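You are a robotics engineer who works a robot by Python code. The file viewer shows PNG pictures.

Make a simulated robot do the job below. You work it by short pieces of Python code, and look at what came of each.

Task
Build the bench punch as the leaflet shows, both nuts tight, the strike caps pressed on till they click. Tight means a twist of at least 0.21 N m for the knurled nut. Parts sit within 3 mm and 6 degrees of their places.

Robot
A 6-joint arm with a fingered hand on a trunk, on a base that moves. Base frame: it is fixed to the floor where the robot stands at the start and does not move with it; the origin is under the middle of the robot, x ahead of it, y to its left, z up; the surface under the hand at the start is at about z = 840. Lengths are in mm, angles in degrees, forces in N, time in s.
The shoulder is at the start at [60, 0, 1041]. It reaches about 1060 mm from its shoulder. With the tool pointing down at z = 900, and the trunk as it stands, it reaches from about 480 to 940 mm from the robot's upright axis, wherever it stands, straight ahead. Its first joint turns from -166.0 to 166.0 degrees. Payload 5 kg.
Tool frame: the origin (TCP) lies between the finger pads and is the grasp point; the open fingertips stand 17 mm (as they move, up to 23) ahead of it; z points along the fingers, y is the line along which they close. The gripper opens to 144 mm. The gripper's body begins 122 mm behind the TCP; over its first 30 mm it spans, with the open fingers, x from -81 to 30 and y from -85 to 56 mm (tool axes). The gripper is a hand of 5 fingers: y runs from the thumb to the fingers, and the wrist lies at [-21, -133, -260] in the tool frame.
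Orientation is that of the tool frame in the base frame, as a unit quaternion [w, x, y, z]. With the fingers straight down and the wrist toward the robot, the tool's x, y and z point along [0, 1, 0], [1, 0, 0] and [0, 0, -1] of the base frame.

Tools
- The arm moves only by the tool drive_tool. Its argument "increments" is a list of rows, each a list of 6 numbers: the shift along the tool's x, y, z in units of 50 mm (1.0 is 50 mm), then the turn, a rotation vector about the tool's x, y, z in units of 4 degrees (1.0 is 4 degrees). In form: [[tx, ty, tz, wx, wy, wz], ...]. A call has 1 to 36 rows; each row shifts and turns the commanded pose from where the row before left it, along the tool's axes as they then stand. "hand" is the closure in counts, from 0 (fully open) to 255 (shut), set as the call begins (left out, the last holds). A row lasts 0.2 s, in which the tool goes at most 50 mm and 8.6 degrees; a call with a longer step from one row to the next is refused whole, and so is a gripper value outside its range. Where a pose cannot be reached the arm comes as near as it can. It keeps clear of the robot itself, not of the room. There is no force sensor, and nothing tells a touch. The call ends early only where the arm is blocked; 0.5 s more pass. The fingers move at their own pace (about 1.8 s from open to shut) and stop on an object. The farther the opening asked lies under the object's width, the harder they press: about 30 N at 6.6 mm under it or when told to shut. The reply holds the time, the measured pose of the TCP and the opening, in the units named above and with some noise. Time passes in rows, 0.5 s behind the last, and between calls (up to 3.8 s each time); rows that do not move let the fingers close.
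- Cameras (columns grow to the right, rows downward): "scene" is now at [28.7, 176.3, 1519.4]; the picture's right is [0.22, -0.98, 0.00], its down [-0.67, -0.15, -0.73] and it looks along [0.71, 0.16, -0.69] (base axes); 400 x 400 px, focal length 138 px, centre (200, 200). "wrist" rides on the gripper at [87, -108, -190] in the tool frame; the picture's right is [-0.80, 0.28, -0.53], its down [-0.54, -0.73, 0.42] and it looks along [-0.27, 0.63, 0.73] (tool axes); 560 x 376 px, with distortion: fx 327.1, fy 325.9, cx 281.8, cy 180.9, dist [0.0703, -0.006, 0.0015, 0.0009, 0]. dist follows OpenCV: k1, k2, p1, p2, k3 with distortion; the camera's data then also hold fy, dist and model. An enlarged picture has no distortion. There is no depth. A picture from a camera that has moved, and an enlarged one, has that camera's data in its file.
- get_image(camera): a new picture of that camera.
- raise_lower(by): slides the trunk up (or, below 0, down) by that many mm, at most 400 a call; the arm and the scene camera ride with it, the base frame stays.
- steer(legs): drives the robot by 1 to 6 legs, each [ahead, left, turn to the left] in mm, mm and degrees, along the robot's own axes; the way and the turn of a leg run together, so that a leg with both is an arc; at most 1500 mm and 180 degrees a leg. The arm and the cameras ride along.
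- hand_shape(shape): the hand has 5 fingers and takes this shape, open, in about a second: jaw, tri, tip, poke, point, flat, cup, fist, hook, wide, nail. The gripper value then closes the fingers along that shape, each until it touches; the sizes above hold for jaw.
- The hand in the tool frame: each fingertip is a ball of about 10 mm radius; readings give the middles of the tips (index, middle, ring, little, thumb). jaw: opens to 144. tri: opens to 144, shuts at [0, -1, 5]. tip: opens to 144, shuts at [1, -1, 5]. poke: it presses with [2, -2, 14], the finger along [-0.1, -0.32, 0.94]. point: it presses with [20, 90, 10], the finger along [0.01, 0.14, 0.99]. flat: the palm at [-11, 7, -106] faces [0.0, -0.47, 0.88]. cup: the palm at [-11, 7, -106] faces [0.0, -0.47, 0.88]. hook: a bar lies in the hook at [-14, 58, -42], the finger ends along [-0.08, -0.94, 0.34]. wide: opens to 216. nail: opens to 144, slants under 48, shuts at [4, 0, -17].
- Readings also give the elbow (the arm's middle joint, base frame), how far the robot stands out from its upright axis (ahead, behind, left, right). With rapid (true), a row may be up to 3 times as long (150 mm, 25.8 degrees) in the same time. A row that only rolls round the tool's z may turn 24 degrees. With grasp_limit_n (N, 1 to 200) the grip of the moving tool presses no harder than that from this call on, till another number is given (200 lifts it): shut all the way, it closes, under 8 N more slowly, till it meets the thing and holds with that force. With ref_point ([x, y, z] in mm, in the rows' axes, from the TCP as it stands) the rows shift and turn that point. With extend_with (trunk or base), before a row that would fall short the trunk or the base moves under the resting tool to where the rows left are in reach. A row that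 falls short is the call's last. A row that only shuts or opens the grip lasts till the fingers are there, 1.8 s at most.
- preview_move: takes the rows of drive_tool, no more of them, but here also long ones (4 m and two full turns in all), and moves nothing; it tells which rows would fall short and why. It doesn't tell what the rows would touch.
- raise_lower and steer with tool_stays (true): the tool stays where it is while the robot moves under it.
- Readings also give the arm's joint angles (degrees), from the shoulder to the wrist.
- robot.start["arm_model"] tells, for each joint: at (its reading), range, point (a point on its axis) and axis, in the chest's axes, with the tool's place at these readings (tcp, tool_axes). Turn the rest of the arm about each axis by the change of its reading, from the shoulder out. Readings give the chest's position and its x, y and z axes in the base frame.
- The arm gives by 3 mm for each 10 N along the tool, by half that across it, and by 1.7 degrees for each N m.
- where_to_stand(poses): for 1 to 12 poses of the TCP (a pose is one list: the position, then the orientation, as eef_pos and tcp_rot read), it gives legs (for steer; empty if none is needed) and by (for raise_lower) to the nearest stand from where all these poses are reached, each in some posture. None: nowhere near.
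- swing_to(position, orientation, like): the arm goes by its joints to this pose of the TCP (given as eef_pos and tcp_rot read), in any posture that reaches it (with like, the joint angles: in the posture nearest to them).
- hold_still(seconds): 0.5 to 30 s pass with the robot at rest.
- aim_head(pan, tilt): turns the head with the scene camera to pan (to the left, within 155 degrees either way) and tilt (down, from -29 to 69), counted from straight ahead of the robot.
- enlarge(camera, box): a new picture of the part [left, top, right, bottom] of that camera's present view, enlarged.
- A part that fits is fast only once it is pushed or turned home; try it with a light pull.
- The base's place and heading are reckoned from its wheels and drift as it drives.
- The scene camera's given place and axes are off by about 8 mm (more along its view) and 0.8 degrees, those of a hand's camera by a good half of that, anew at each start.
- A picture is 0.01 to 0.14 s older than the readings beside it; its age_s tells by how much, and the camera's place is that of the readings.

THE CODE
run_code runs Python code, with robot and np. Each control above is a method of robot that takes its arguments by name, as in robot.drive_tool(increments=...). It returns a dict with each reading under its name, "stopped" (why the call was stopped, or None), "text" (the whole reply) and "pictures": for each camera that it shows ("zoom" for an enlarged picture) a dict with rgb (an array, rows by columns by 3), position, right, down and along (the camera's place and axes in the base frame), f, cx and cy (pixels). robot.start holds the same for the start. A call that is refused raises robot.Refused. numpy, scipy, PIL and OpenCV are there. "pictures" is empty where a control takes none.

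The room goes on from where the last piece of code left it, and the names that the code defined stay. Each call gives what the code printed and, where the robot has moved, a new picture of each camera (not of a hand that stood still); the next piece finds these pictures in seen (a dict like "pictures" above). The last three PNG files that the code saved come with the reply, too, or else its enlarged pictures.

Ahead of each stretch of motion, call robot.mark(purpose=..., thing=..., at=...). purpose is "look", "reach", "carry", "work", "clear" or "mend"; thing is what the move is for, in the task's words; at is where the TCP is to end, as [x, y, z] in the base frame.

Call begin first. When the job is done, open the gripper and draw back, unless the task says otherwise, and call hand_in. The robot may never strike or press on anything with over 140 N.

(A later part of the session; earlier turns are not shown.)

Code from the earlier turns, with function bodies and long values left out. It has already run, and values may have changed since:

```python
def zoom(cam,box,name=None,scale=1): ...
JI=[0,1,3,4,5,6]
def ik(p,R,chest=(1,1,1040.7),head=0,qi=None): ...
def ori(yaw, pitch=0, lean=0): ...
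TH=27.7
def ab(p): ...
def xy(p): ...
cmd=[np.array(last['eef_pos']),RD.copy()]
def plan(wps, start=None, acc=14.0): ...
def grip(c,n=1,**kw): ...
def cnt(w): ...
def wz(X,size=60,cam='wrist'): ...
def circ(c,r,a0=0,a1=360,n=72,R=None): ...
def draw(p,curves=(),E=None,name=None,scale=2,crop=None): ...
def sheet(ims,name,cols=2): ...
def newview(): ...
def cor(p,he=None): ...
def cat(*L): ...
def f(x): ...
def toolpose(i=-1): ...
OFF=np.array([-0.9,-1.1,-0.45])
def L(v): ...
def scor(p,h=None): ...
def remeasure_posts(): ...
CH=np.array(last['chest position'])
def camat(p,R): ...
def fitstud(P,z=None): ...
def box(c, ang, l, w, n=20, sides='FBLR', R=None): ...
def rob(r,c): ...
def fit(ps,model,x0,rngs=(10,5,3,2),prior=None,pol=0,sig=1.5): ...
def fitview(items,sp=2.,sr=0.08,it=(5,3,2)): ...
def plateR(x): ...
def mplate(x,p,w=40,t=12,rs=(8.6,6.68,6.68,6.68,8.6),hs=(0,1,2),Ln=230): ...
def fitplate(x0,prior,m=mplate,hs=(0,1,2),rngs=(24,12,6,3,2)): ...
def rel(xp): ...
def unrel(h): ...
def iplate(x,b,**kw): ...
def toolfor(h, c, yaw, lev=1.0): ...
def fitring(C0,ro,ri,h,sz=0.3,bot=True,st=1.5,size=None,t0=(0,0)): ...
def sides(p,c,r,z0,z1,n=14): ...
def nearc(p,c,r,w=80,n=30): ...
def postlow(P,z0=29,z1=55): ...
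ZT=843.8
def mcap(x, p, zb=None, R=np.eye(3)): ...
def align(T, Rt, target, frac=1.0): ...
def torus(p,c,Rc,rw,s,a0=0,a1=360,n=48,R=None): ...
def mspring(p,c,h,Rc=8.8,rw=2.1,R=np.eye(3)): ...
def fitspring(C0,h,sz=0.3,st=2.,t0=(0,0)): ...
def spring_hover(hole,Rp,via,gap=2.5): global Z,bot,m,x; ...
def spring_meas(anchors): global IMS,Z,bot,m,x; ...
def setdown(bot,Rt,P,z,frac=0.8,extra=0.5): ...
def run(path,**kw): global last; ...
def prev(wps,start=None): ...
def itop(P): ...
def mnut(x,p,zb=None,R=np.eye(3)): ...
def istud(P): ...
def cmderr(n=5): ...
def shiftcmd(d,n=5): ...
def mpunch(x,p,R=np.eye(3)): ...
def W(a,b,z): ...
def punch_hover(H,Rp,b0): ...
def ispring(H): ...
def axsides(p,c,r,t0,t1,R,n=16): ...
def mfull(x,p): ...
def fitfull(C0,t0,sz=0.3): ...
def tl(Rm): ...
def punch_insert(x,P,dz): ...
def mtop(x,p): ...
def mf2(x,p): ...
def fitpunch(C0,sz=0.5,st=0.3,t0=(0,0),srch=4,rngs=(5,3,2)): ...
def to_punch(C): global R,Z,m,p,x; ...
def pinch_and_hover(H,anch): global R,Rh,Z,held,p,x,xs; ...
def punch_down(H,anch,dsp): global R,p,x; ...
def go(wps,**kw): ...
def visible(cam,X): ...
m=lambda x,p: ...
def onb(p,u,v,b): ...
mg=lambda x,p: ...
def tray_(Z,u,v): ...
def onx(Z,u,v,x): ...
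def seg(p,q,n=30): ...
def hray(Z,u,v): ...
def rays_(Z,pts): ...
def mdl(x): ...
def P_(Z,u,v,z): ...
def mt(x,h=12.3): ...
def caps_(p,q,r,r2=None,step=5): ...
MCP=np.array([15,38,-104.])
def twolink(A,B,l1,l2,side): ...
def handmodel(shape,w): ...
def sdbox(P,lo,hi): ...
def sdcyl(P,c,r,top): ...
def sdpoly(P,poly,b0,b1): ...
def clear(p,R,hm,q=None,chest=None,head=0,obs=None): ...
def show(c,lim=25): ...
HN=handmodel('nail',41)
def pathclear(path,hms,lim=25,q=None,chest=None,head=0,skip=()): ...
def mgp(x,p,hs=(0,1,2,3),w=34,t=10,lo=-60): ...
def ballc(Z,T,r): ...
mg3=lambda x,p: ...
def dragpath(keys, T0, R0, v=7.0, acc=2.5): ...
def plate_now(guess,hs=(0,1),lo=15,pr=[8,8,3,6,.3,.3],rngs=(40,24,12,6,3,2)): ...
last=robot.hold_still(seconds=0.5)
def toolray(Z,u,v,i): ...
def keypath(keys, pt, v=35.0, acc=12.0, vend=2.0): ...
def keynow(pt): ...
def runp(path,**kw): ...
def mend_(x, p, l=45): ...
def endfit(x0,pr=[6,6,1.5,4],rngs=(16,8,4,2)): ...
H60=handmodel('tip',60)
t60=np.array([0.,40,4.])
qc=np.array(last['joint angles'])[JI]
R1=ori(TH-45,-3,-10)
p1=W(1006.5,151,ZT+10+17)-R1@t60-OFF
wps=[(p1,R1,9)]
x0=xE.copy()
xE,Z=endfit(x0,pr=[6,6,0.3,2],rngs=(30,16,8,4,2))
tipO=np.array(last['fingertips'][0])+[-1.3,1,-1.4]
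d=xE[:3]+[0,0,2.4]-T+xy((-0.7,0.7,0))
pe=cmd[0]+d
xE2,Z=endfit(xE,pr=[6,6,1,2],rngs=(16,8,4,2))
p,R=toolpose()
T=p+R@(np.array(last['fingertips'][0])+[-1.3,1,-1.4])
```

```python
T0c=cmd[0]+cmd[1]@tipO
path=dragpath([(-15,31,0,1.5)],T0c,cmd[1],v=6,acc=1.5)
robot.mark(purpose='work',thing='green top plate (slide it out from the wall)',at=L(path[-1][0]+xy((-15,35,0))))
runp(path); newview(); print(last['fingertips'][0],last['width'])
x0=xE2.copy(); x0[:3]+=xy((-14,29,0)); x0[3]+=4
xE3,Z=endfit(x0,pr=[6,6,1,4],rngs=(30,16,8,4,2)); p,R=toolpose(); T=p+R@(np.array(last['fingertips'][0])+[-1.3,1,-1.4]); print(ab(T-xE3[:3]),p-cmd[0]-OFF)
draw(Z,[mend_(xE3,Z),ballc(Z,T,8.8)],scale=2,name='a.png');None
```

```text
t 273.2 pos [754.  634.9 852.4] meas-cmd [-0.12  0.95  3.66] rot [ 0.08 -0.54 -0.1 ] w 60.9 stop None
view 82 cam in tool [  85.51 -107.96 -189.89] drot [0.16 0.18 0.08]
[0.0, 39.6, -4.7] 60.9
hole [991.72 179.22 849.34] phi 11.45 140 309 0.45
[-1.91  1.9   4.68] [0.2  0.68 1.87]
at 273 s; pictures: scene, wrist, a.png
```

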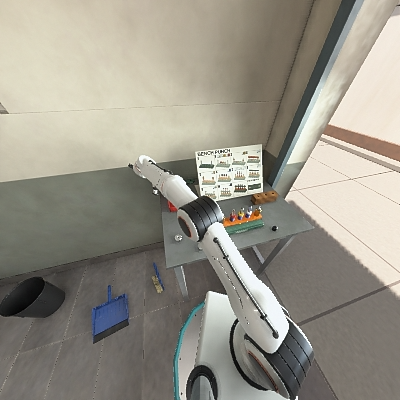

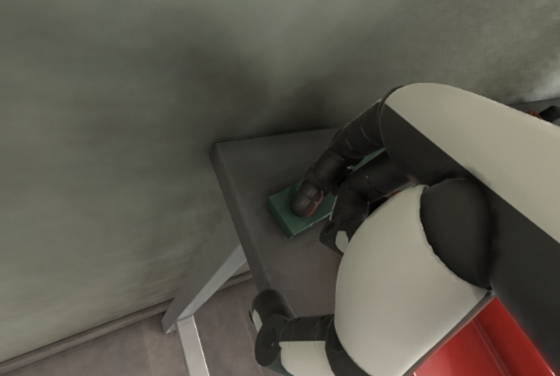

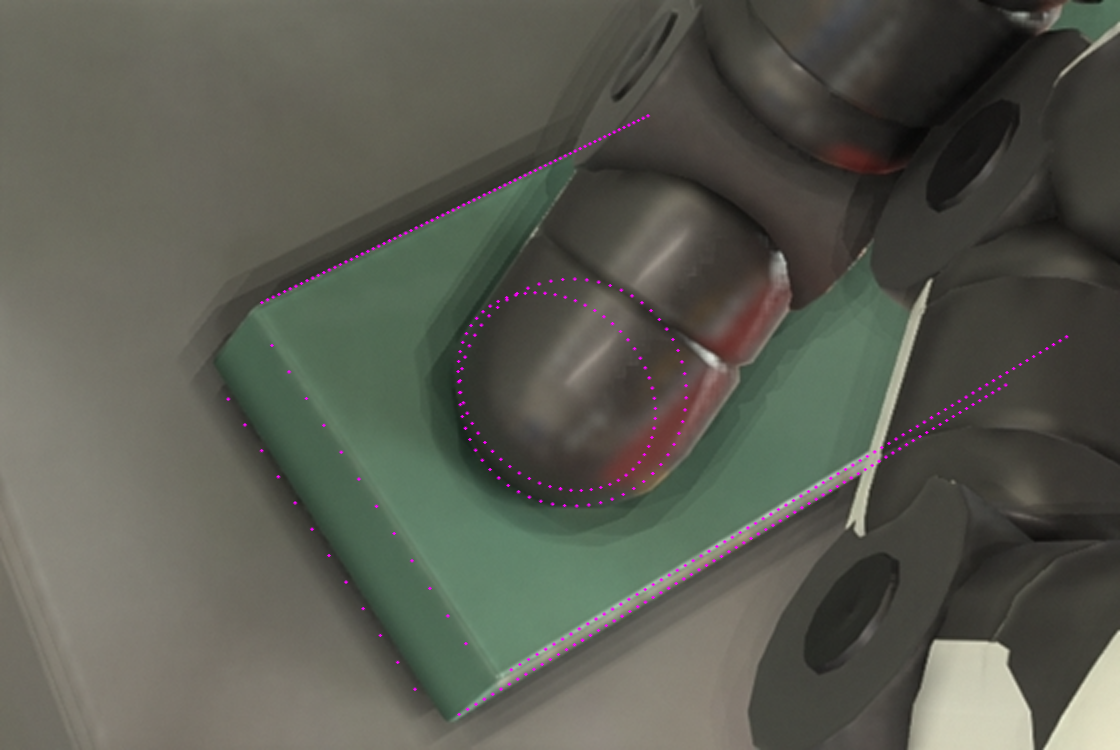

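```python
def nailmid():
    A,N=handmodel('nail',48); B,N2=handmodel('tip',60); S=[];NN=[]
    t=np.array([0.,39.5,-5.5]); D=t+[0,15.5,-20]; PIP=twolink(MCP,D,56.5,36.2,1); tt=np.array([1.4,-41.5,-6.]); IP=tt+[-4,-24,-19]
    l1=[np.r_[t,9.5]]; l2=caps_(t,D,9.5,10.5)[2:]+caps_(D,PIP,11,12.5)+caps_(PIP,MCP,12.5,15); l3=[np.r_[tt,10]]; l4=caps_(tt,IP,10,12)[2:]+caps_(IP,[3,-58,-72],14,16)+caps_([3,-58,-72],[8,-45,-125],20,26)
    k=np.isin(N,['curl','palm','wrist','cam'])
    return np.r_[np.array(l1+l2+l3+l4),A[k]],np.r_[['itip']*len(l1)+['index']*len(l2)+['ttip']*len(l3)+['thumb']*len(l4),N[k]]
H60=nailmid()
T0c=cmd[0]+cmd[1]@tipO
path=dragpath([(-9.5,35,0,0.5)],T0c,cmd[1],v=7,acc=2)
runp(path); newview(); print(last['fingertips'][0],last['width'])
x0=xE3.copy(); x0[:3]+=xy((-9.5,35,0)); x0[3]+=1
xE4,Z=endfit(x0,pr=[6,6,1,4],rngs=(24,12,8,4,2)); p,R=toolpose(); T=p+R@(np.array(last['fingertips'][0])+[-1.3,1,-1.4]); print(ab(T-xE4[:3]),p-cmd[0]-OFF)
draw(Z,[mend_(xE4,Z),ballc(Z,T,8.8)],scale=2,name='a.png')
qc=np.array(last['joint angles'])[JI]
for g_,pi,le in [(-43,-3,-10),(-48,-3,-10),(-50,-5,-11)]:
    for (a,b) in [(1001,123),(976.5,208)]:
        R=ori(TH+g_,pi,le); p=W(a,b,ZT+16)-R@tipO; q,e=ik(p,R,CH,qi=qc); print(q.round(),round(e,1),show(clear(p,R,H60,q),30))
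```

```text
t 275.3 pos [729.9 660.  852.5] meas-cmd [ 0.56 -0.18  3.76] rot [ 0.03 -0.34 -0.08] w 60.3 stop None
view 83 cam in tool [  85.28 -108.99 -189.36] drot [0.2  0.   0.02]
[-0.4, 41.1, -4.5] 60.3
hole [981.66 216.85 850.03] phi 12.99 138 309 0.33
[-0.56 -2.57  3.6 ] [0.41 0.17 1.83]
[-45.  49.  52. -48.  67.  57.] 0.0 {'wall': (27.3, 'index'), 'bench': (5.7, 'itip'), 'tray': (1.4, 'thumb'), 'spr1': (13.8, 'curl')}
[-52.  51.  48. -52.  73.  61.] 0.0 {'bench': (5.7, 'itip'), 'tray': (14.8, 'curl')}
[-46.  52.  47. -51.  72.  60.] 0.0 {'wall': (29.4, 'index'), 'bench': (5.7, 'itip'), 'tray': (9.0, 'thumb'), 'spr1': (13.9, 'curl')}
[-53.  55.  42. -55.  79.  63.] 0.0 {'bench': (5.7, 'itip'), 'tray': (15.0, 'curl')}
[-46.  53.  45. -50.  74.  59.] 0.0 {'wall': (29.7, 'index'), 'bench': (5.7, 'itip'), 'tray': (11.1, 'thumb'), 'spr1': (13.5, 'curl')}
[-53.  55.  41. -53.  80.  63.] 0.0 {'bench': (5.7, 'itip'), 'tray': (14.2, 'curl')}
at 275 s; pictures: scene, wrist, a.png
```

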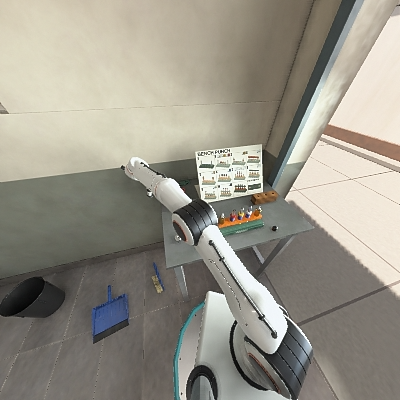

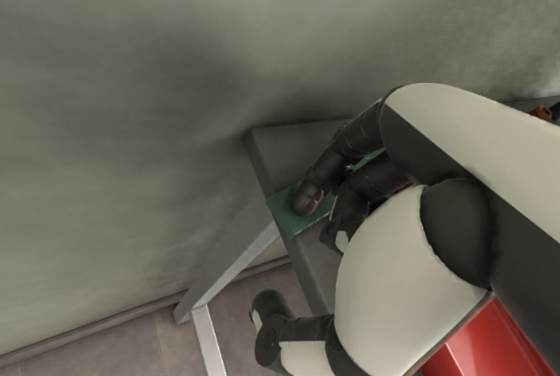

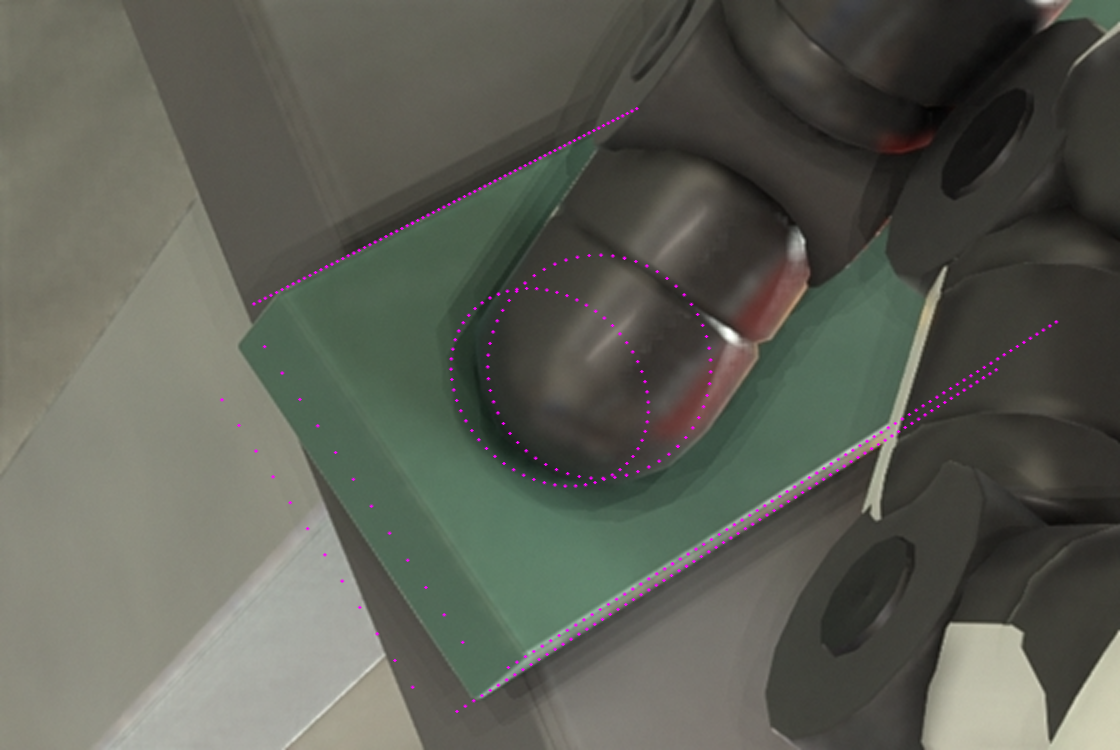

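```python
x0=xE4.copy(); x0[:3]+=xy((0.8,-3.6,0)); xE4,Z=endfit(x0,pr=[6,6,1,4],rngs=(10,6,4,2))
tipO=np.array([0.3,39.4,-5.1])+[-1.3,1,-1.4]
Cc=xE4[:3]-plateR(np.r_[xE4[:4],0,0])[:,1]*95; c=ab(Cc); print(c)
k0=keynow(tipO); print(k0)
keys=[k0,k0+[0.5,-2,13,0,0,0],[c[0]-9,c[1]+40,873,-47,-3.7,-10],[c[0]-0.5,c[1]+1,869,-49,-4,-10]]
path=keypath(keys,tipO,v=30); pathclear(path,[H60],30)
robot.mark(purpose='reach',thing='green top plate (fingertip into its middle hole)',at=L(path[-1][0]))
runp(path); newview(); print(last['fingertips'][0],last['width'])
g=np.r_[Cc[:2],851.4,xE4[3],0,0]
xG7,ims=plate_now(g,hs=(0,1,2),lo=0,pr=[8,8,2,3,.05,.05],rngs=(24,12,6,3,2)); p,R=toolpose(); T=p+R@(np.array(last['fingertips'][0])+[-1.3,1,-1.4]); print(ab(T-xG7[:3]),p-cmd[0]-OFF)
Z=wz(T,70); sheet(ims+[draw(Z,[mgp(xG7,Z),ballc(Z,T,8.8)],scale=1)],'a.png')
```

```text
hole [982.48 213.32 850.06] phi 13.0 136 309 0.28
[1003.85  120.75  850.06]
[981.19 216.47 852.87 -43.    -3.   -10.  ]
rows 6 ik err 0.0 q end [-46.  53.  44. -51.  76.  57.] {'wall': (28.1, 'index', 5), 'bench': (6.0, 'itip', 0), 'tray': (10.1, 'thumb', 5), 'spr1': (21.8, 'itip', 5)}
t 277.0 pos [795.2 588.7 869. ] meas-cmd [ 0.82 -1.81  3.44] rot [0.09 0.06 0.41] w 60.3 stop None
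view 84 cam in tool [  88.19 -108.98 -188.71] drot [-0.01 -0.01 -0.02]
[0.0, 40.3, -5.4] 60.3
plate [1003.05  122.52  851.83] phi 13.33 [0.   0.02] 372 0.4
[ 0.25 -2.45 18.56] [ 0.79 -0.02  1.72]
at 277 s; pictures: scene, wrist, a.png
```

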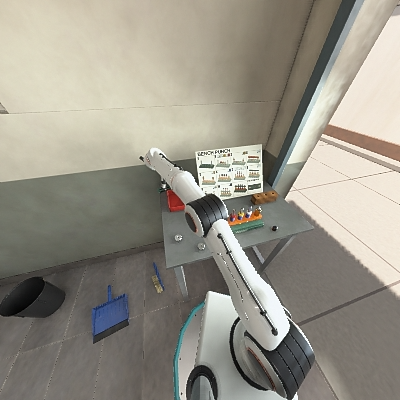

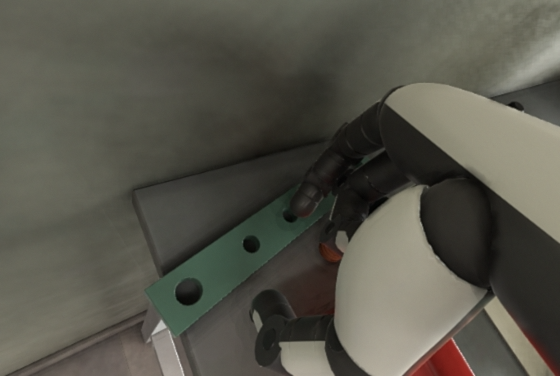

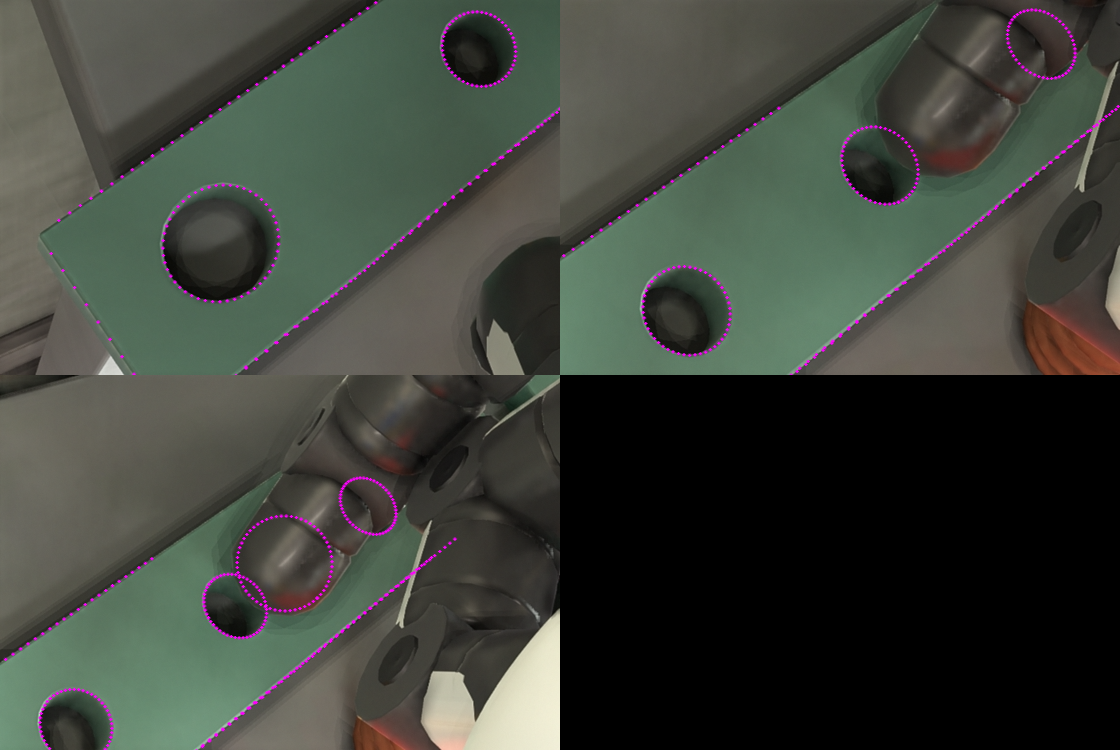

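```python
Zk=cor(zoom('wrist',[110,130,350,291],'z1.png',2))
p,R=toolpose(); T=p+R@(np.array([0.2,39.8,-5.2])+[-1.3,1,-1.4]); d=xG7[:3]+[0,0,4.6]-T+xy((-1.2,1.2,0)); pe=cmd[0]+d; print(ab(d))
go([(pe+[0,0,7],None,8,4),(pe,None,3.5)])
T0c=cmd[0]+cmd[1]@tipO
path=dragpath([(-9.5,34,0,-0.3)],T0c,cmd[1],v=6,acc=1.5)
robot.mark(purpose='work',thing='green top plate (slide it out from the wall)',at=L(path[-1][0]+xy((-17,52,0))))
runp(path); newview(); print(last['fingertips'][0],last['width'])
g=xG7.copy(); g[:3]+=xy((-9.5,33,-1))
xG8,ims=plate_now(g,hs=(0,1),lo=20,pr=[8,8,2,3,.05,.05],rngs=(30,16,8,4,2)); p,R=toolpose(); T=p+R@(np.array(last['fingertips'][0])+[-1.3,1,-1.4]); print(ab(T-xG8[:3]),p-cmd[0]-OFF)
sheet(ims,'a.png')
```

```text
[ -1.28   3.12 -13.83]
t 277.8 pos [792.9 592.7 857.8] meas-cmd [1.1  0.02 6.07] rot [-0.06 -0.32  0.38] w 60.2 stop None
t 279.8 pos [769.6 618.3 857.7] meas-cmd [ 1.93 -0.26  5.97] rot [ 0.1  -0.7   0.06] w 60.6 stop None
view 85 cam in tool [  87.68 -108.07 -191.23] drot [0.   0.08 0.02]
[0.0, 40.3, -5.4] 60.6
plate [995.88 153.84 849.39] phi 13.41 [0.   0.03] 180 0.17
[-2.78  3.3   9.54] [1.47 0.41 3.65]
at 280 s; pictures: scene, wrist, z1.png, a.png
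```

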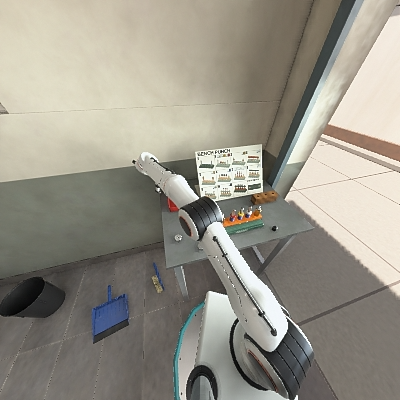

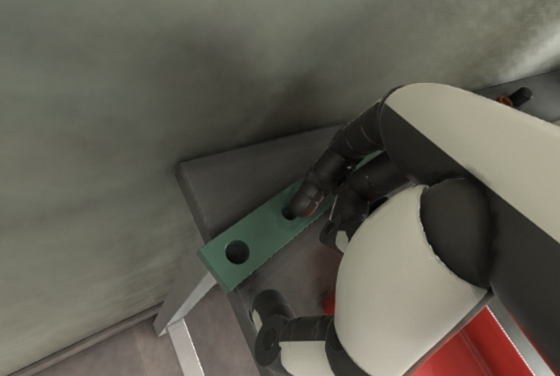

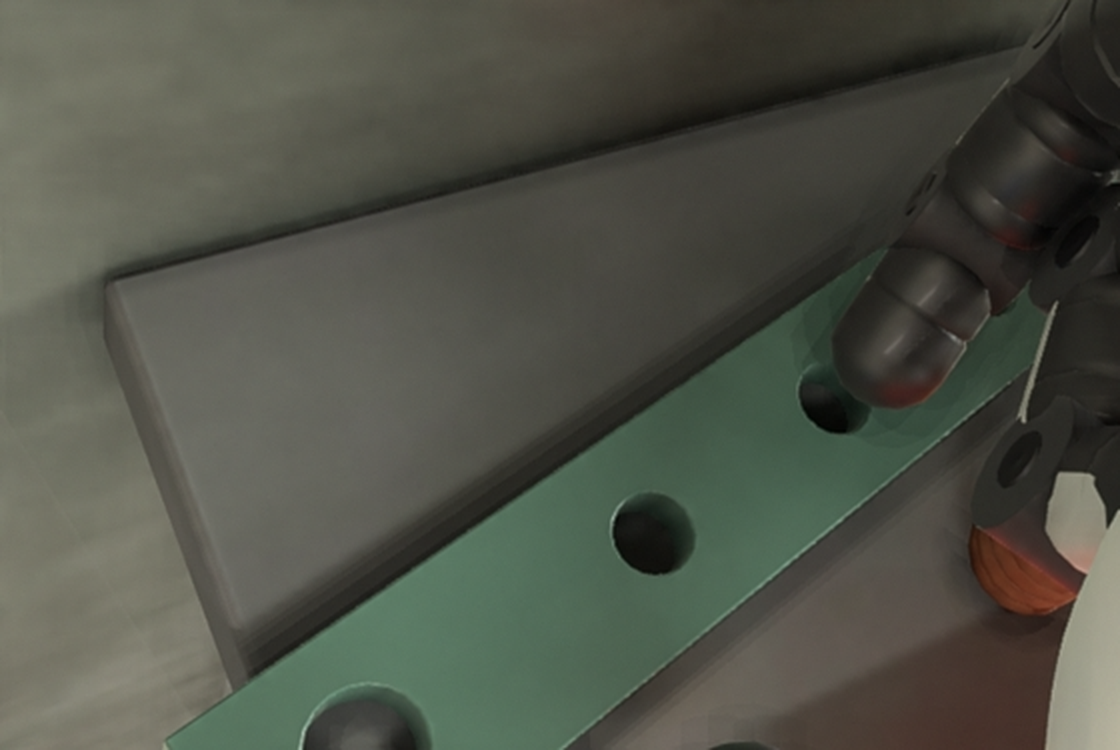

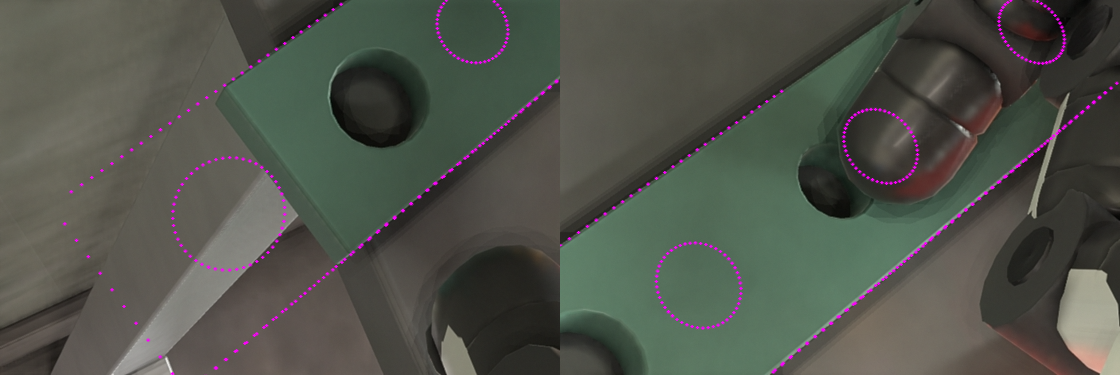

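```python
print([P_(Zk,u,v,xG7[2]-10) for u,v in [(110,280),(560,165),(1020,48),(180,480),(238,640)]], P_(Zk,1035,612,xG7[2]-10))
g=xG7.copy(); g[2]=849.5
xG8,ims=plate_now(g,hs=(0,1),lo=45,pr=[8,8,2,3,.05,.05],rngs=(24,12,6,3,2)); sheet(ims,'a.png')
p,R=toolpose(); T=p+R@tipO; print(plateR(xG8).T@(T-xG8[:3]))
k0=keynow(np.zeros(3)); print(k0)
Pe=ab(xG7[:3]+plateR(xG7)[:,1]*106); print(Pe)
Rg=ori(TH+13.3,4,0); pg=W(Pe[0]-1.5,Pe[1],ZT+9.5)-Rg@[2,0,-17]; q,e=ik(pg,Rg,CH,qi=qc); print(ab(pg),q.round(),e,show(clear(pg,Rg,HN,q)))
```

```text
[array([1063.8,  223.1,  841.8]), array([1063.3,  145.6,  841.8]), array([1062.5,   33.6,  841.8]), array([1029.5,  223.8,  841.8]), array([1003.9,  224. ,  841.8])] [956.2  99.9 841.8]
plate [1003.08  123.51  849.2 ] phi 13.39 [0.   0.04] 315 0.2
[-2.05 35.99  9.54]
[967.22 190.82 851.73 -49.3   -4.   -10.  ]
[978.61 225.67 851.84]
[978.72 223.99 836.34] [-44.  48.  57. -14.  39.  -5.] 7.803366883608658e-12 {'wall': (7.7, 'index'), 'bench': (-1.8, 'ttip'), 'tray': (19.3, 'thumb')}
at 280 s; pictures: a.png
```

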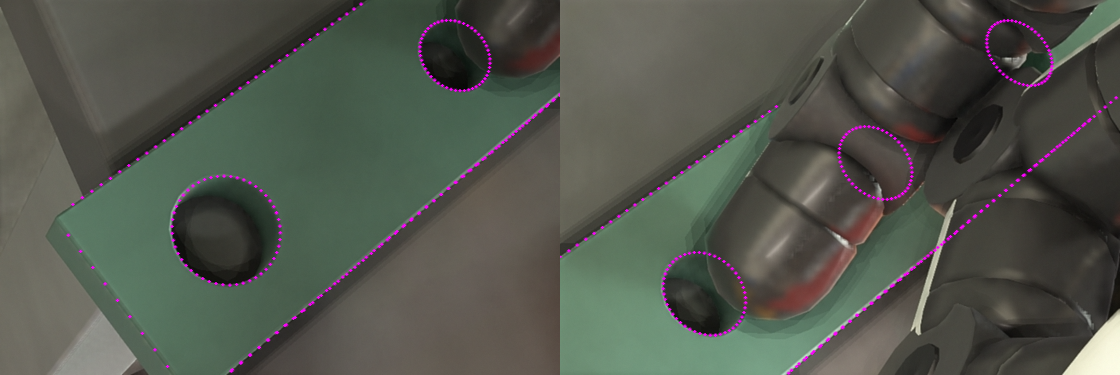

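```python
PN=np.array([1.5,0,-17.]); k0=keynow(PN); print(k0)
keys=[k0,k0+[0,2,16,2,0.5,1],[966,222,886,-15,1,-4],[Pe[0]-3.5,Pe[1]-0.7,ZT+9+20,13.3,4,0]]
path=keypath(keys,PN,v=45); pathclear(path,[HN],30); pathclear(path[:6],[H60],30)
robot.mark(purpose='mend',thing='green top plate (fingertip slipped; pinch its left end instead)',at=L(path[-1][0]))
runp(path,hand=cnt(42)); newview(); print(last['fingertips'],last['width'])
x0=np.r_[xG7[:3]+plateR(xG7)[:,1]*95,xG7[3]]
Z=wz(x0[:3],90); draw(Z,[mend_(x0,Z)],scale=2,name='a.png');None
```

```text
[966.88 188.97 868.69 -49.3   -4.   -10.  ]
rows 12 ik err 0.0 q end [-44.  47.  57. -14.  41.  -6.] {'wall': (11.1, 'index', 10), 'bench': (17.2, 'ttip', 11), 'tray': (16.6, 'curl', 0), 'spr1': (21.4, 'curl', 0)}
rows 6 ik err 0.0 q end [-49.  48.  51. -42.  59.  37.] {'wall': (19.7, 'index', 5), 'bench': (8.7, 'itip', 0), 'tray': (16.6, 'curl', 0), 'spr1': (21.4, 'curl', 0)}
t 282.6 pos [759.1 651.5 858.3] meas-cmd [-1.56 -0.6   2.46] rot [-0.01 -0.07  0.33] w 41.1 stop None
view 86 cam in tool [  86.23 -109.13 -188.56] drot [0.07 0.06 0.13]
[[1.4, 30.2, -16.1], [-11.8, -5.9, -66.7], [-35.2, -9.7, -77.7], [-50.9, -12.1, -86.6], [2.2, -31.8, -17.0]] 41.1
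at 283 s; pictures: scene, wrist, a.png
```

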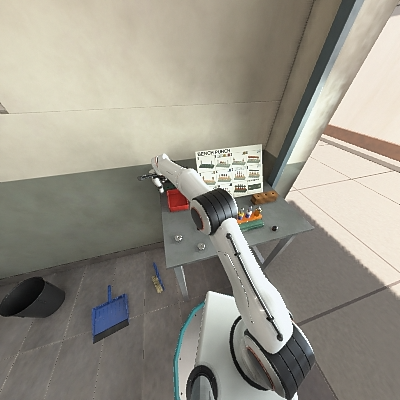

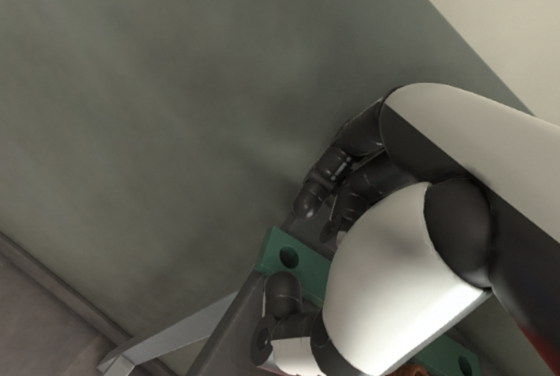

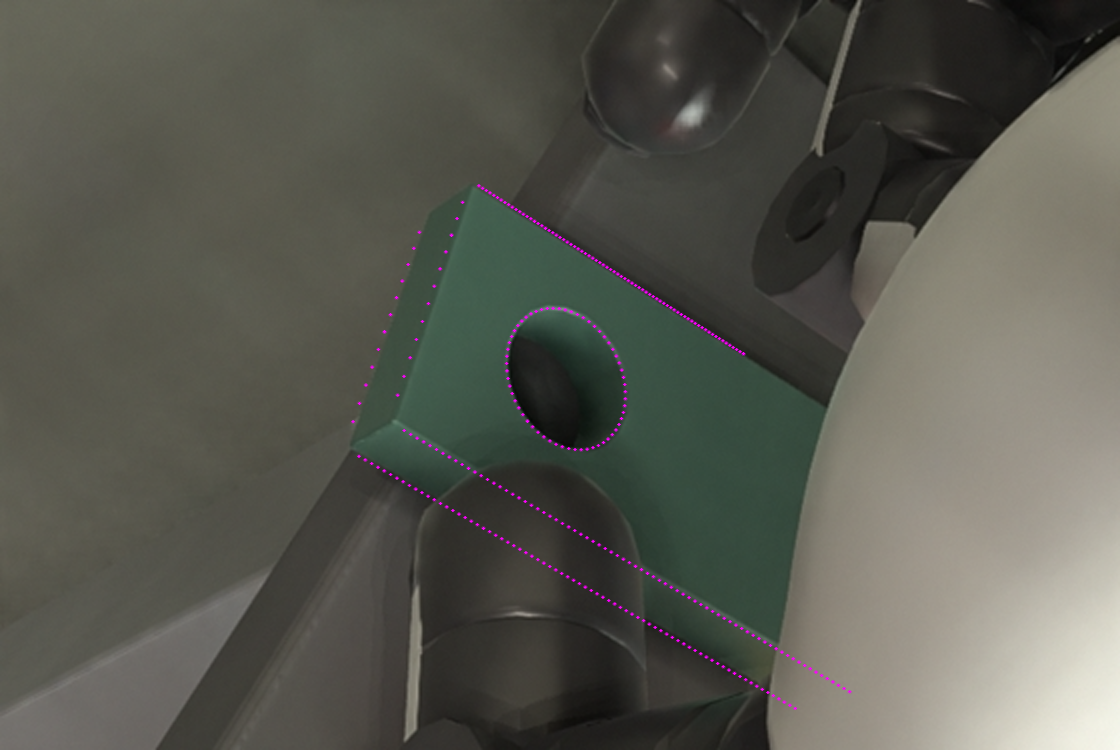

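```python
xE5,Z=endfit(x0,pr=[4,4,0.5,0.5],rngs=(10,6,4,2))
PN=np.array([0.9,0.8,-17.8]); p,R=toolpose(); Rp=plateR(np.r_[xE5[:4],0,0]); tgt=xE5[:3]+Rp@[-0.8,9.5,-1.5]
R2=ori(TH+13.3,2.5,0); pe=cmd[0]+(tgt-R2@PN)-p; print(ab(pe-cmd[0]),p-cmd[0]-OFF, show(clear(tgt-R2@PN+[0,0,2],R2,HN)))
robot.mark(purpose='reach',thing='green top plate (left end)',at=L(pe))
go([(pe+[0,0,13],R2,7,4),(pe,R2,4)]); newview(); print(last['fingertips'][0],last['fingertips'][4],last['width'])
xE6,Z=endfit(xE5,pr=[4,4,1.5,0.5],rngs=(14,8,4,2)); p,R=toolpose(); print(Rp.T@(p+R@PN-xE6[:3]),p-cmd[0]-OFF)
Z=wz(x0[:3],90); draw(Z,[mend_(xE6,Z)],scale=2,name='a.png');None
```

```text
hole [981.74 214.26 850.93] phi 13.58 164 309 0.29
[  3.89  -0.99 -24.84] [-0.33  0.05  1.06] {'wall': (5.9, 'index'), 'bench': (-3.7, 'ttip'), 'tray': (17.9, 'thumb')}
t 284.2 pos [764.4 652.8 834.8] meas-cmd [-0.17 -0.23  3.8 ] rot [-0.03 -0.36  0.22] w 41.2 stop None
view 87 cam in tool [  87.2  -109.84 -189.7 ] drot [0.01 0.17 0.12]
[1.4, 30.2, -16.1] [2.4, -32.5, -18.5] 41.2
hole [983.69 214.76 849.  ] phi 13.9 159 309 0.38
[-2.58  9.5   1.35] [-0.11  0.23  1.97]
at 284 s; pictures: scene, wrist, a.png
```

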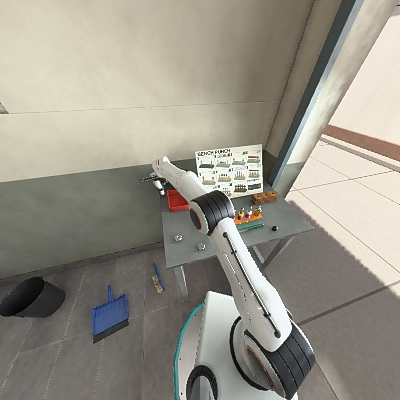

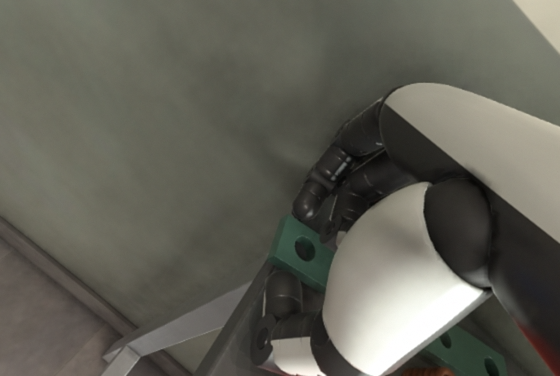

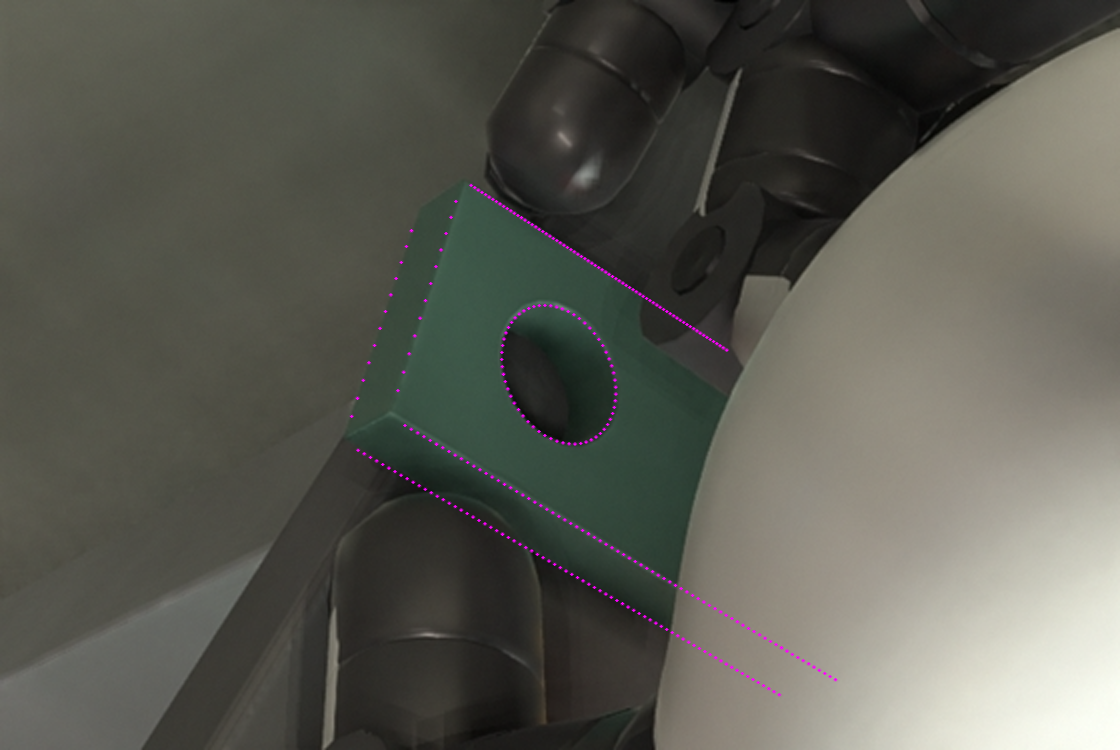

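```python
robot.mark(purpose='work',thing='green top plate (slide it out from the wall)',at=L(cmd[0]+xy((-22,87,1))))
grip(255,2,grasp_limit_n=20); print(last['fingertips'][0],last['fingertips'][4],last['width'])
tipO=PN.copy(); T0c=cmd[0]+cmd[1]@tipO
path=dragpath([(-1.2,4,1,0),(-16.5,62,1.3,-1.5)],T0c,cmd[1],v=9,acc=2.5); pathclear(path,[HN],20)
runp(path); newview(); print(last['fingertips'][0],last['fingertips'][4],last['width'])
x0=xE6.copy(); x0[:3]+=xy((-17.5,62,1.5)); x0[3]-=1
xE7,Z=endfit(x0,pr=[4,4,1.5,2],rngs=(20,12,8,4,2)); p,R=toolpose(); print(Rp.T@(p+R@PN-xE7[:3]),p-cmd[0]-OFF)
Za=cor(zoom('wrist',[230,170,540,376])); draw(Za,[mgp(np.r_[xE7[:3]-plateR(np.r_[xE7[:4],0,0])[:,1]*95,xE7[3],0,0],Za,hs=range(5),lo=-115)],scale=2,name='a.png')
Zs2=scor(zoom('scene',[135,145,205,215],'b.png',2))
```

```text
t 285.9 pos [764.3 652.4 834.5] meas-cmd [-0.27 -0.63  3.5 ] rot [-0.03 -0.37  0.32] w 27.3 stop None
[3.1, 23.6, -16.6] [2.8, -26.0, -18.0] 27.3
rows 10 ik err 0.0 q end [-49.  51.  52. -22.  44.   4.] {'wall': (6.3, 'index', 0), 'bench': (-6.1, 'ttip', 0)}
t 288.3 pos [720.2 701.  835.3] meas-cmd [-0.92  0.76  3.  ] rot [0.08 0.12 0.45] w 26.7 stop None
view 88 cam in tool [  86.53 -108.65 -188.24] drot [ 0.03 -0.03 -0.05]
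[3.1, 23.6, -16.6] [2.8, -26.0, -18.0] 26.7
hole [965.45 276.2  848.62] phi 13.2 126 309 0.52
[-0.22  9.77  2.35] [0.12 0.71 1.3 ]
at 288 s; pictures: scene, wrist, a.png, b.png
```

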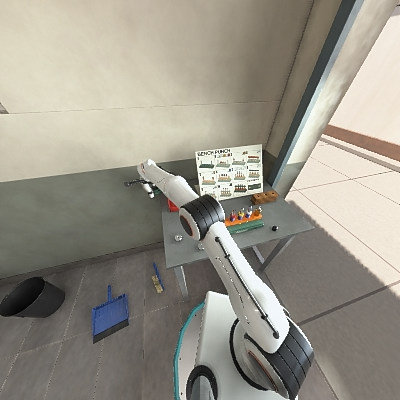

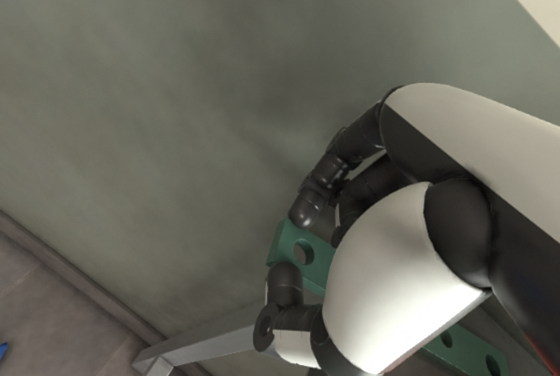

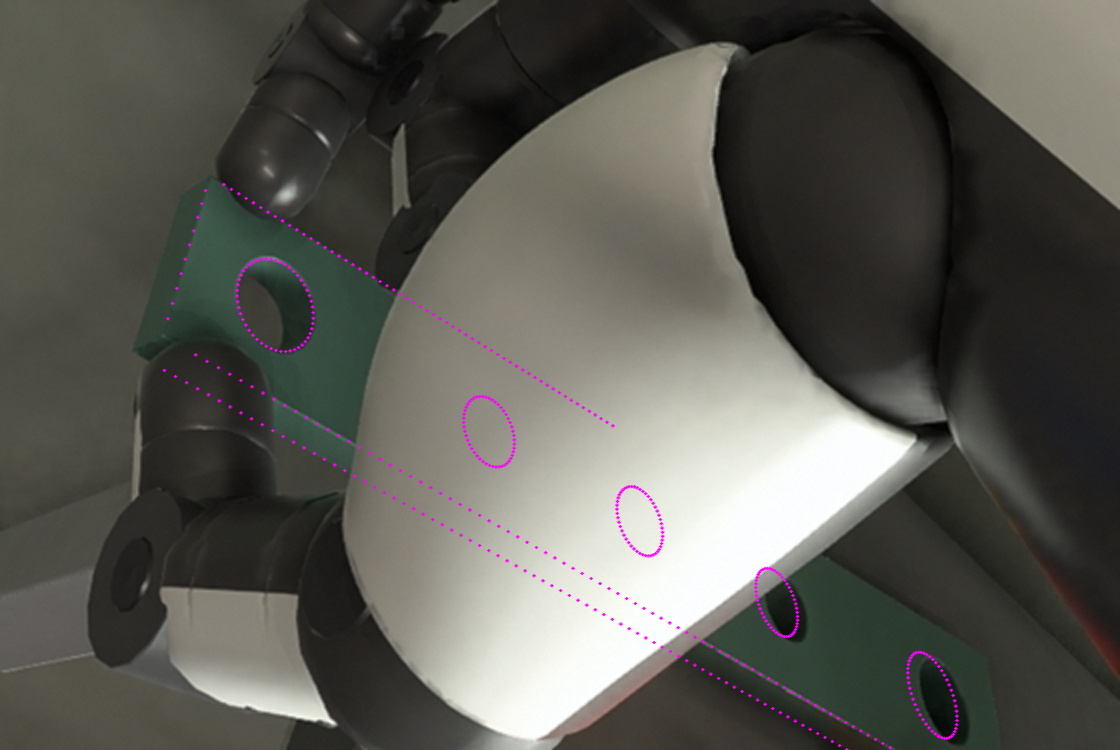

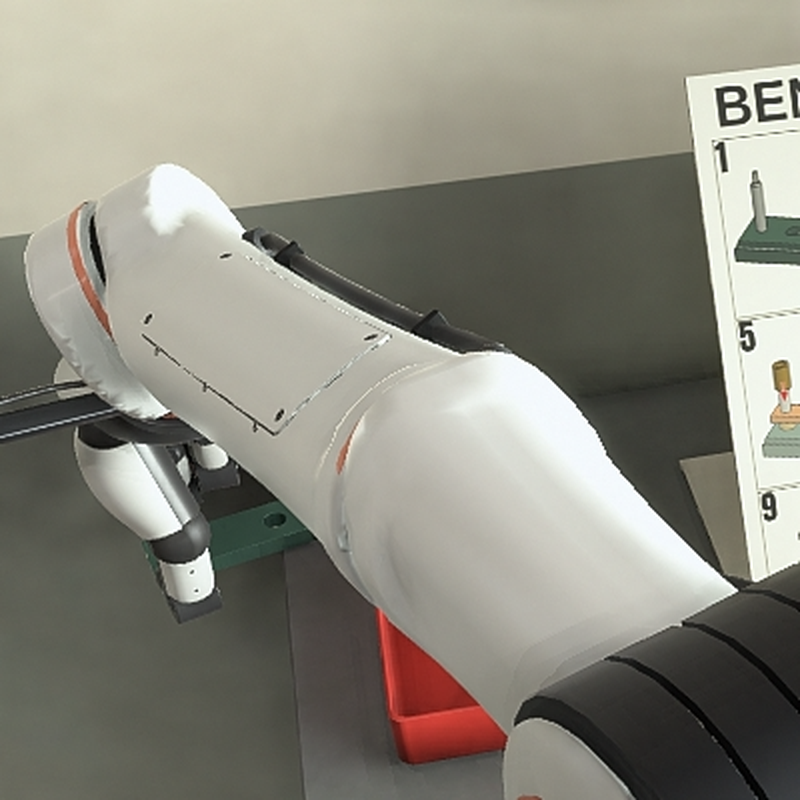

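```python
def mboth(x,p):
    Rp=plateR(x); c=x[:3]
    return cat(circ(c+95*Rp[:,1],8.6,n=60,R=Rp),circ(c-42*Rp[:,1],6.68,n=40,R=Rp),circ(c-95*Rp[:,1],8.6,n=60,R=Rp),
        box(c-85*Rp[:,1],0,56,34,n=20,sides='B',R=Rp),box(c-52*Rp[:,1],0,40,34,n=20,sides='F',R=Rp),box(c+78*Rp[:,1],0,22,34,n=10,sides='B',R=Rp),box(c+68*Rp[:,1],0,22,34,n=10,sides='F',R=Rp),box(c+105*Rp[:,1],0,20,30,n=14,sides='L',R=Rp))
def bothfit(g,pr=[5,5,2,2,.5,1],rngs=(20,10,6,3,2)):
    Rp=plateR(g); Zz=[wz(g[:3]+Rp[:,1]*88,60),wz(g[:3]-Rp[:,1]*70,75)]
    x,i=fit(Zz,mboth,g,rngs=rngs,prior=pr); print('plate',ab(x[:3]),'phi',round(x[3]-TH,2),x[4:],i['inl'],round(i['med'],2)); return x,[draw(Z,[mboth(x,Z)],scale=1) for Z in Zz]
g=np.r_[xE7[:3]-plateR(np.r_[xE7[:4],0,0])[:,1]*95,xE7[3]+0.2,0,0]
xG9,ims=bothfit(g); sheet(ims,'a.png'); print('left hole',ab(xG9[:3]+plateR(xG9)[:,1]*95),'right hole',ab(xG9[:3]-plateR(xG9)[:,1]*95))
```

```text
plate [984.66 184.6  851.65] phi 13.11 [-0.18  0.22] 266 0.17
left hole [963.11 277.12 851.35] right hole [1006.2    92.07  851.94]
at 288 s; pictures: a.png
```

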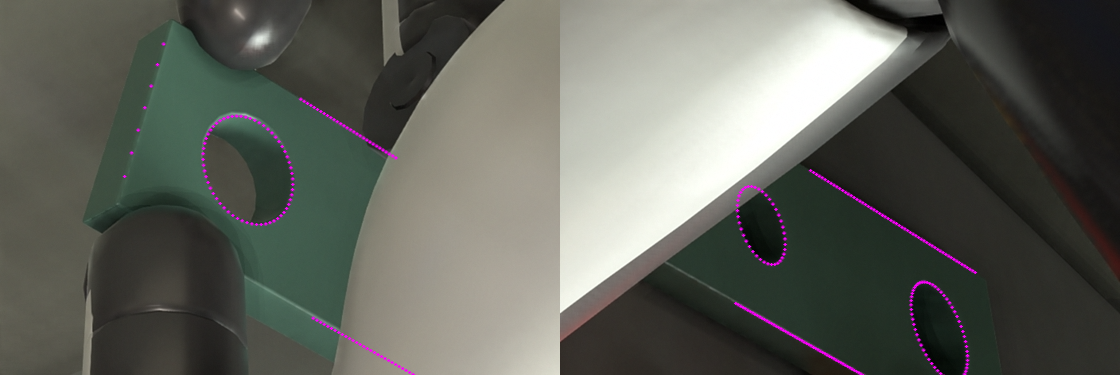

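```python
T0c=cmd[0]+cmd[1]@tipO
path=dragpath([(-4.8,24.6,0.2,-1.5)],T0c,cmd[1],v=6,acc=1.5)
runp(path); newview()
g=xG9.copy(); g[:3]+=xy((-5.5,24.3,0)); g[3]-=0.6
xG10,ims=bothfit(g); 
Zs2=scor(zoom('scene',[135,150,195,210],'b.png',2)); sheet(ims,'a.png')
c=ab(xG10[:3]); ph_=xG10[3]-TH
for w_ in (39,):
    Rg=ori(TH+ph_,2,0); pg=W(c[0],c[1],ZT+9.5)-Rg@PN+Rg[:,0]*1.0; print(show(clear(pg,Rg,handmodel('nail',w_-2))))
```

```text
t 290.0 pos [704.4 719.8 835.4] meas-cmd [-1.01  0.02  2.9 ] rot [-0.04  0.08  0.51] w 26.7 stop None
view 89 cam in tool [  86.69 -109.51 -189.45] drot [ 0.08 -0.02  0.  ]
plate [976.65 208.81 852.58] phi 11.81 [-0.09  0.41] 271 0.16
{'wall': (8.1, 'index'), 'bench': (-1.4, 'ttip'), 'tray': (6.4, 'thumb')}
at 290 s; pictures: scene, wrist, b.png, a.png
```

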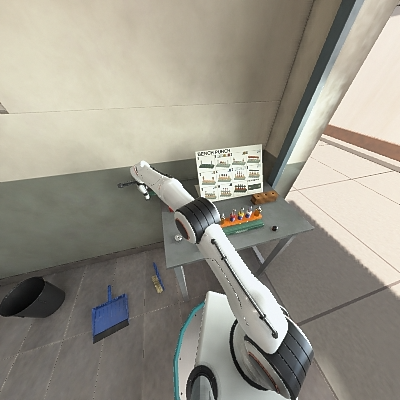

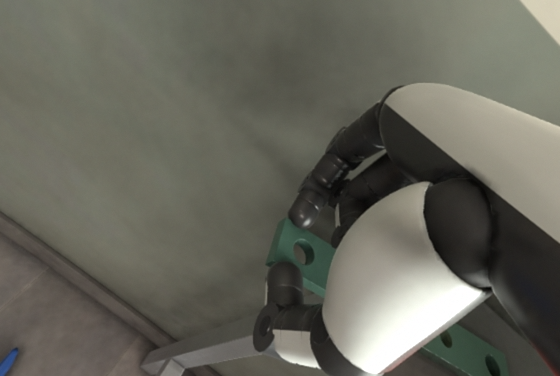

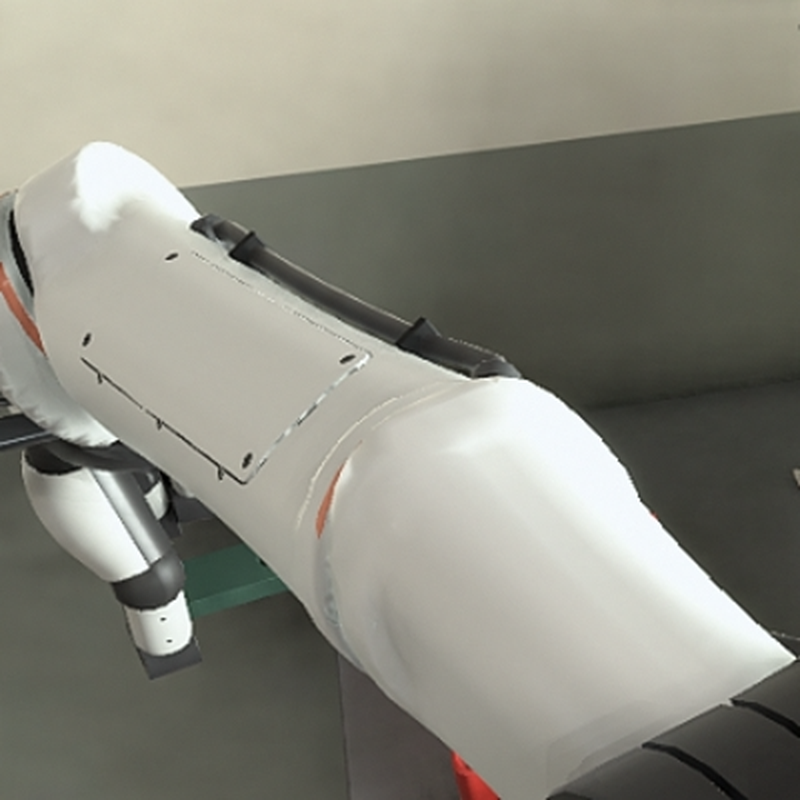

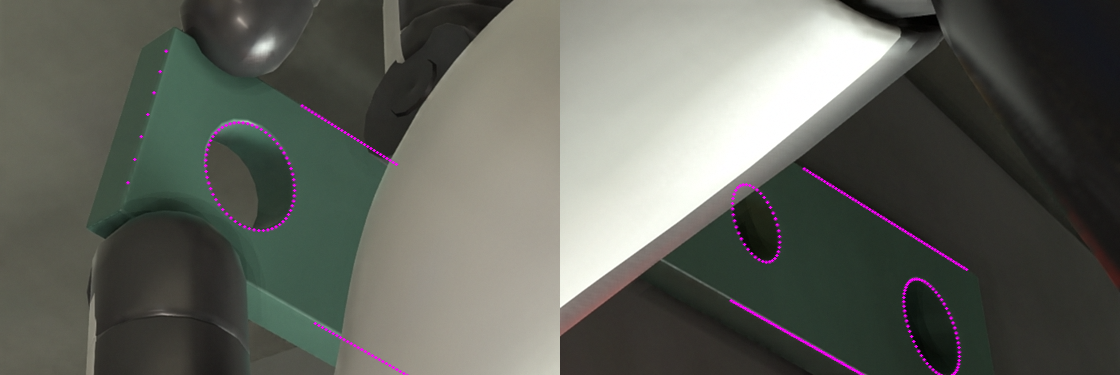

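```python
robot.mark(purpose='clear',thing='green top plate (left end)',at=L(cmd[0]+[0,0,10]))
grip(cnt(42),1); print(last['fingertips'][0],last['fingertips'][4],last['width'])
Rp=plateR(np.r_[xG10[:4],0,0]); R2=ori(xG10[3],2,0); p,R=toolpose()
tg=xG10[:3]+Rp@[-1,1.0,0]; dxy=tg-(p+R@PN); dxy[2]=0; Tn=cmd[0]+cmd[1]@PN
ph=Tn+dxy+[0,0,10]-R2@PN
wps=[(cmd[0]+[0,0,10]+dxy*0.05,R2,10,8),(ph,R2,25)]; pathclear(plan(wps),[HN],20)
robot.mark(purpose='reach',thing='green top plate (middle)',at=L(ph-[0,0,11]))
go(wps); newview(); print(last['fingertips'][0],last['fingertips'][4],last['width'])
g=xG10.copy(); g[4:]=0; g[2]=851.6
xG11,ims=plate_now(g,hs=(0,1,2),lo=30,pr=[4,4,2,2,.1,.1],rngs=(20,12,6,3,2)); p,R=toolpose(); print(plateR(xG11).T@(p+R@PN-xG11[:3]),p-cmd[0]-OFF); sheet(ims,'a.png')
Zs2=scor(zoom('scene',[140,150,200,210],'b.png',2))
```

```text
t 291.5 pos [704.6 719.6 835. ] meas-cmd [-0.81 -0.18  2.5 ] rot [-0.04  0.08  0.51] w 41.7 stop None
[2.6, 31.6, -16.2] [1.2, -32.6, -18.3] 41.7
rows 6 ik err 0.0 q end [-43.  48.  56. -15.  43.  -5.] {'wall': (8.2, 'index', 5), 'bench': (5.1, 'ttip', 4), 'tray': (5.3, 'thumb', 5)}
t 293.1 pos [768.1 639.2 844.4] meas-cmd [0.35 0.19 1.89] rot [ 0.2  -0.17  0.02] w 41.7 stop None
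view 90 cam in tool [  87.59 -110.13 -190.21] drot [ 0.1  -0.07 -0.02]
[2.6, 31.6, -16.2] [1.2, -32.6, -18.3] 41.7
plate [976.65 208.87 851.48] phi 11.32 [-0.04  0.05] 284 0.71
[-0.72  0.78  9.76] [0.23 0.46 1.36]
at 293 s; pictures: scene, wrist, a.png, b.png
```

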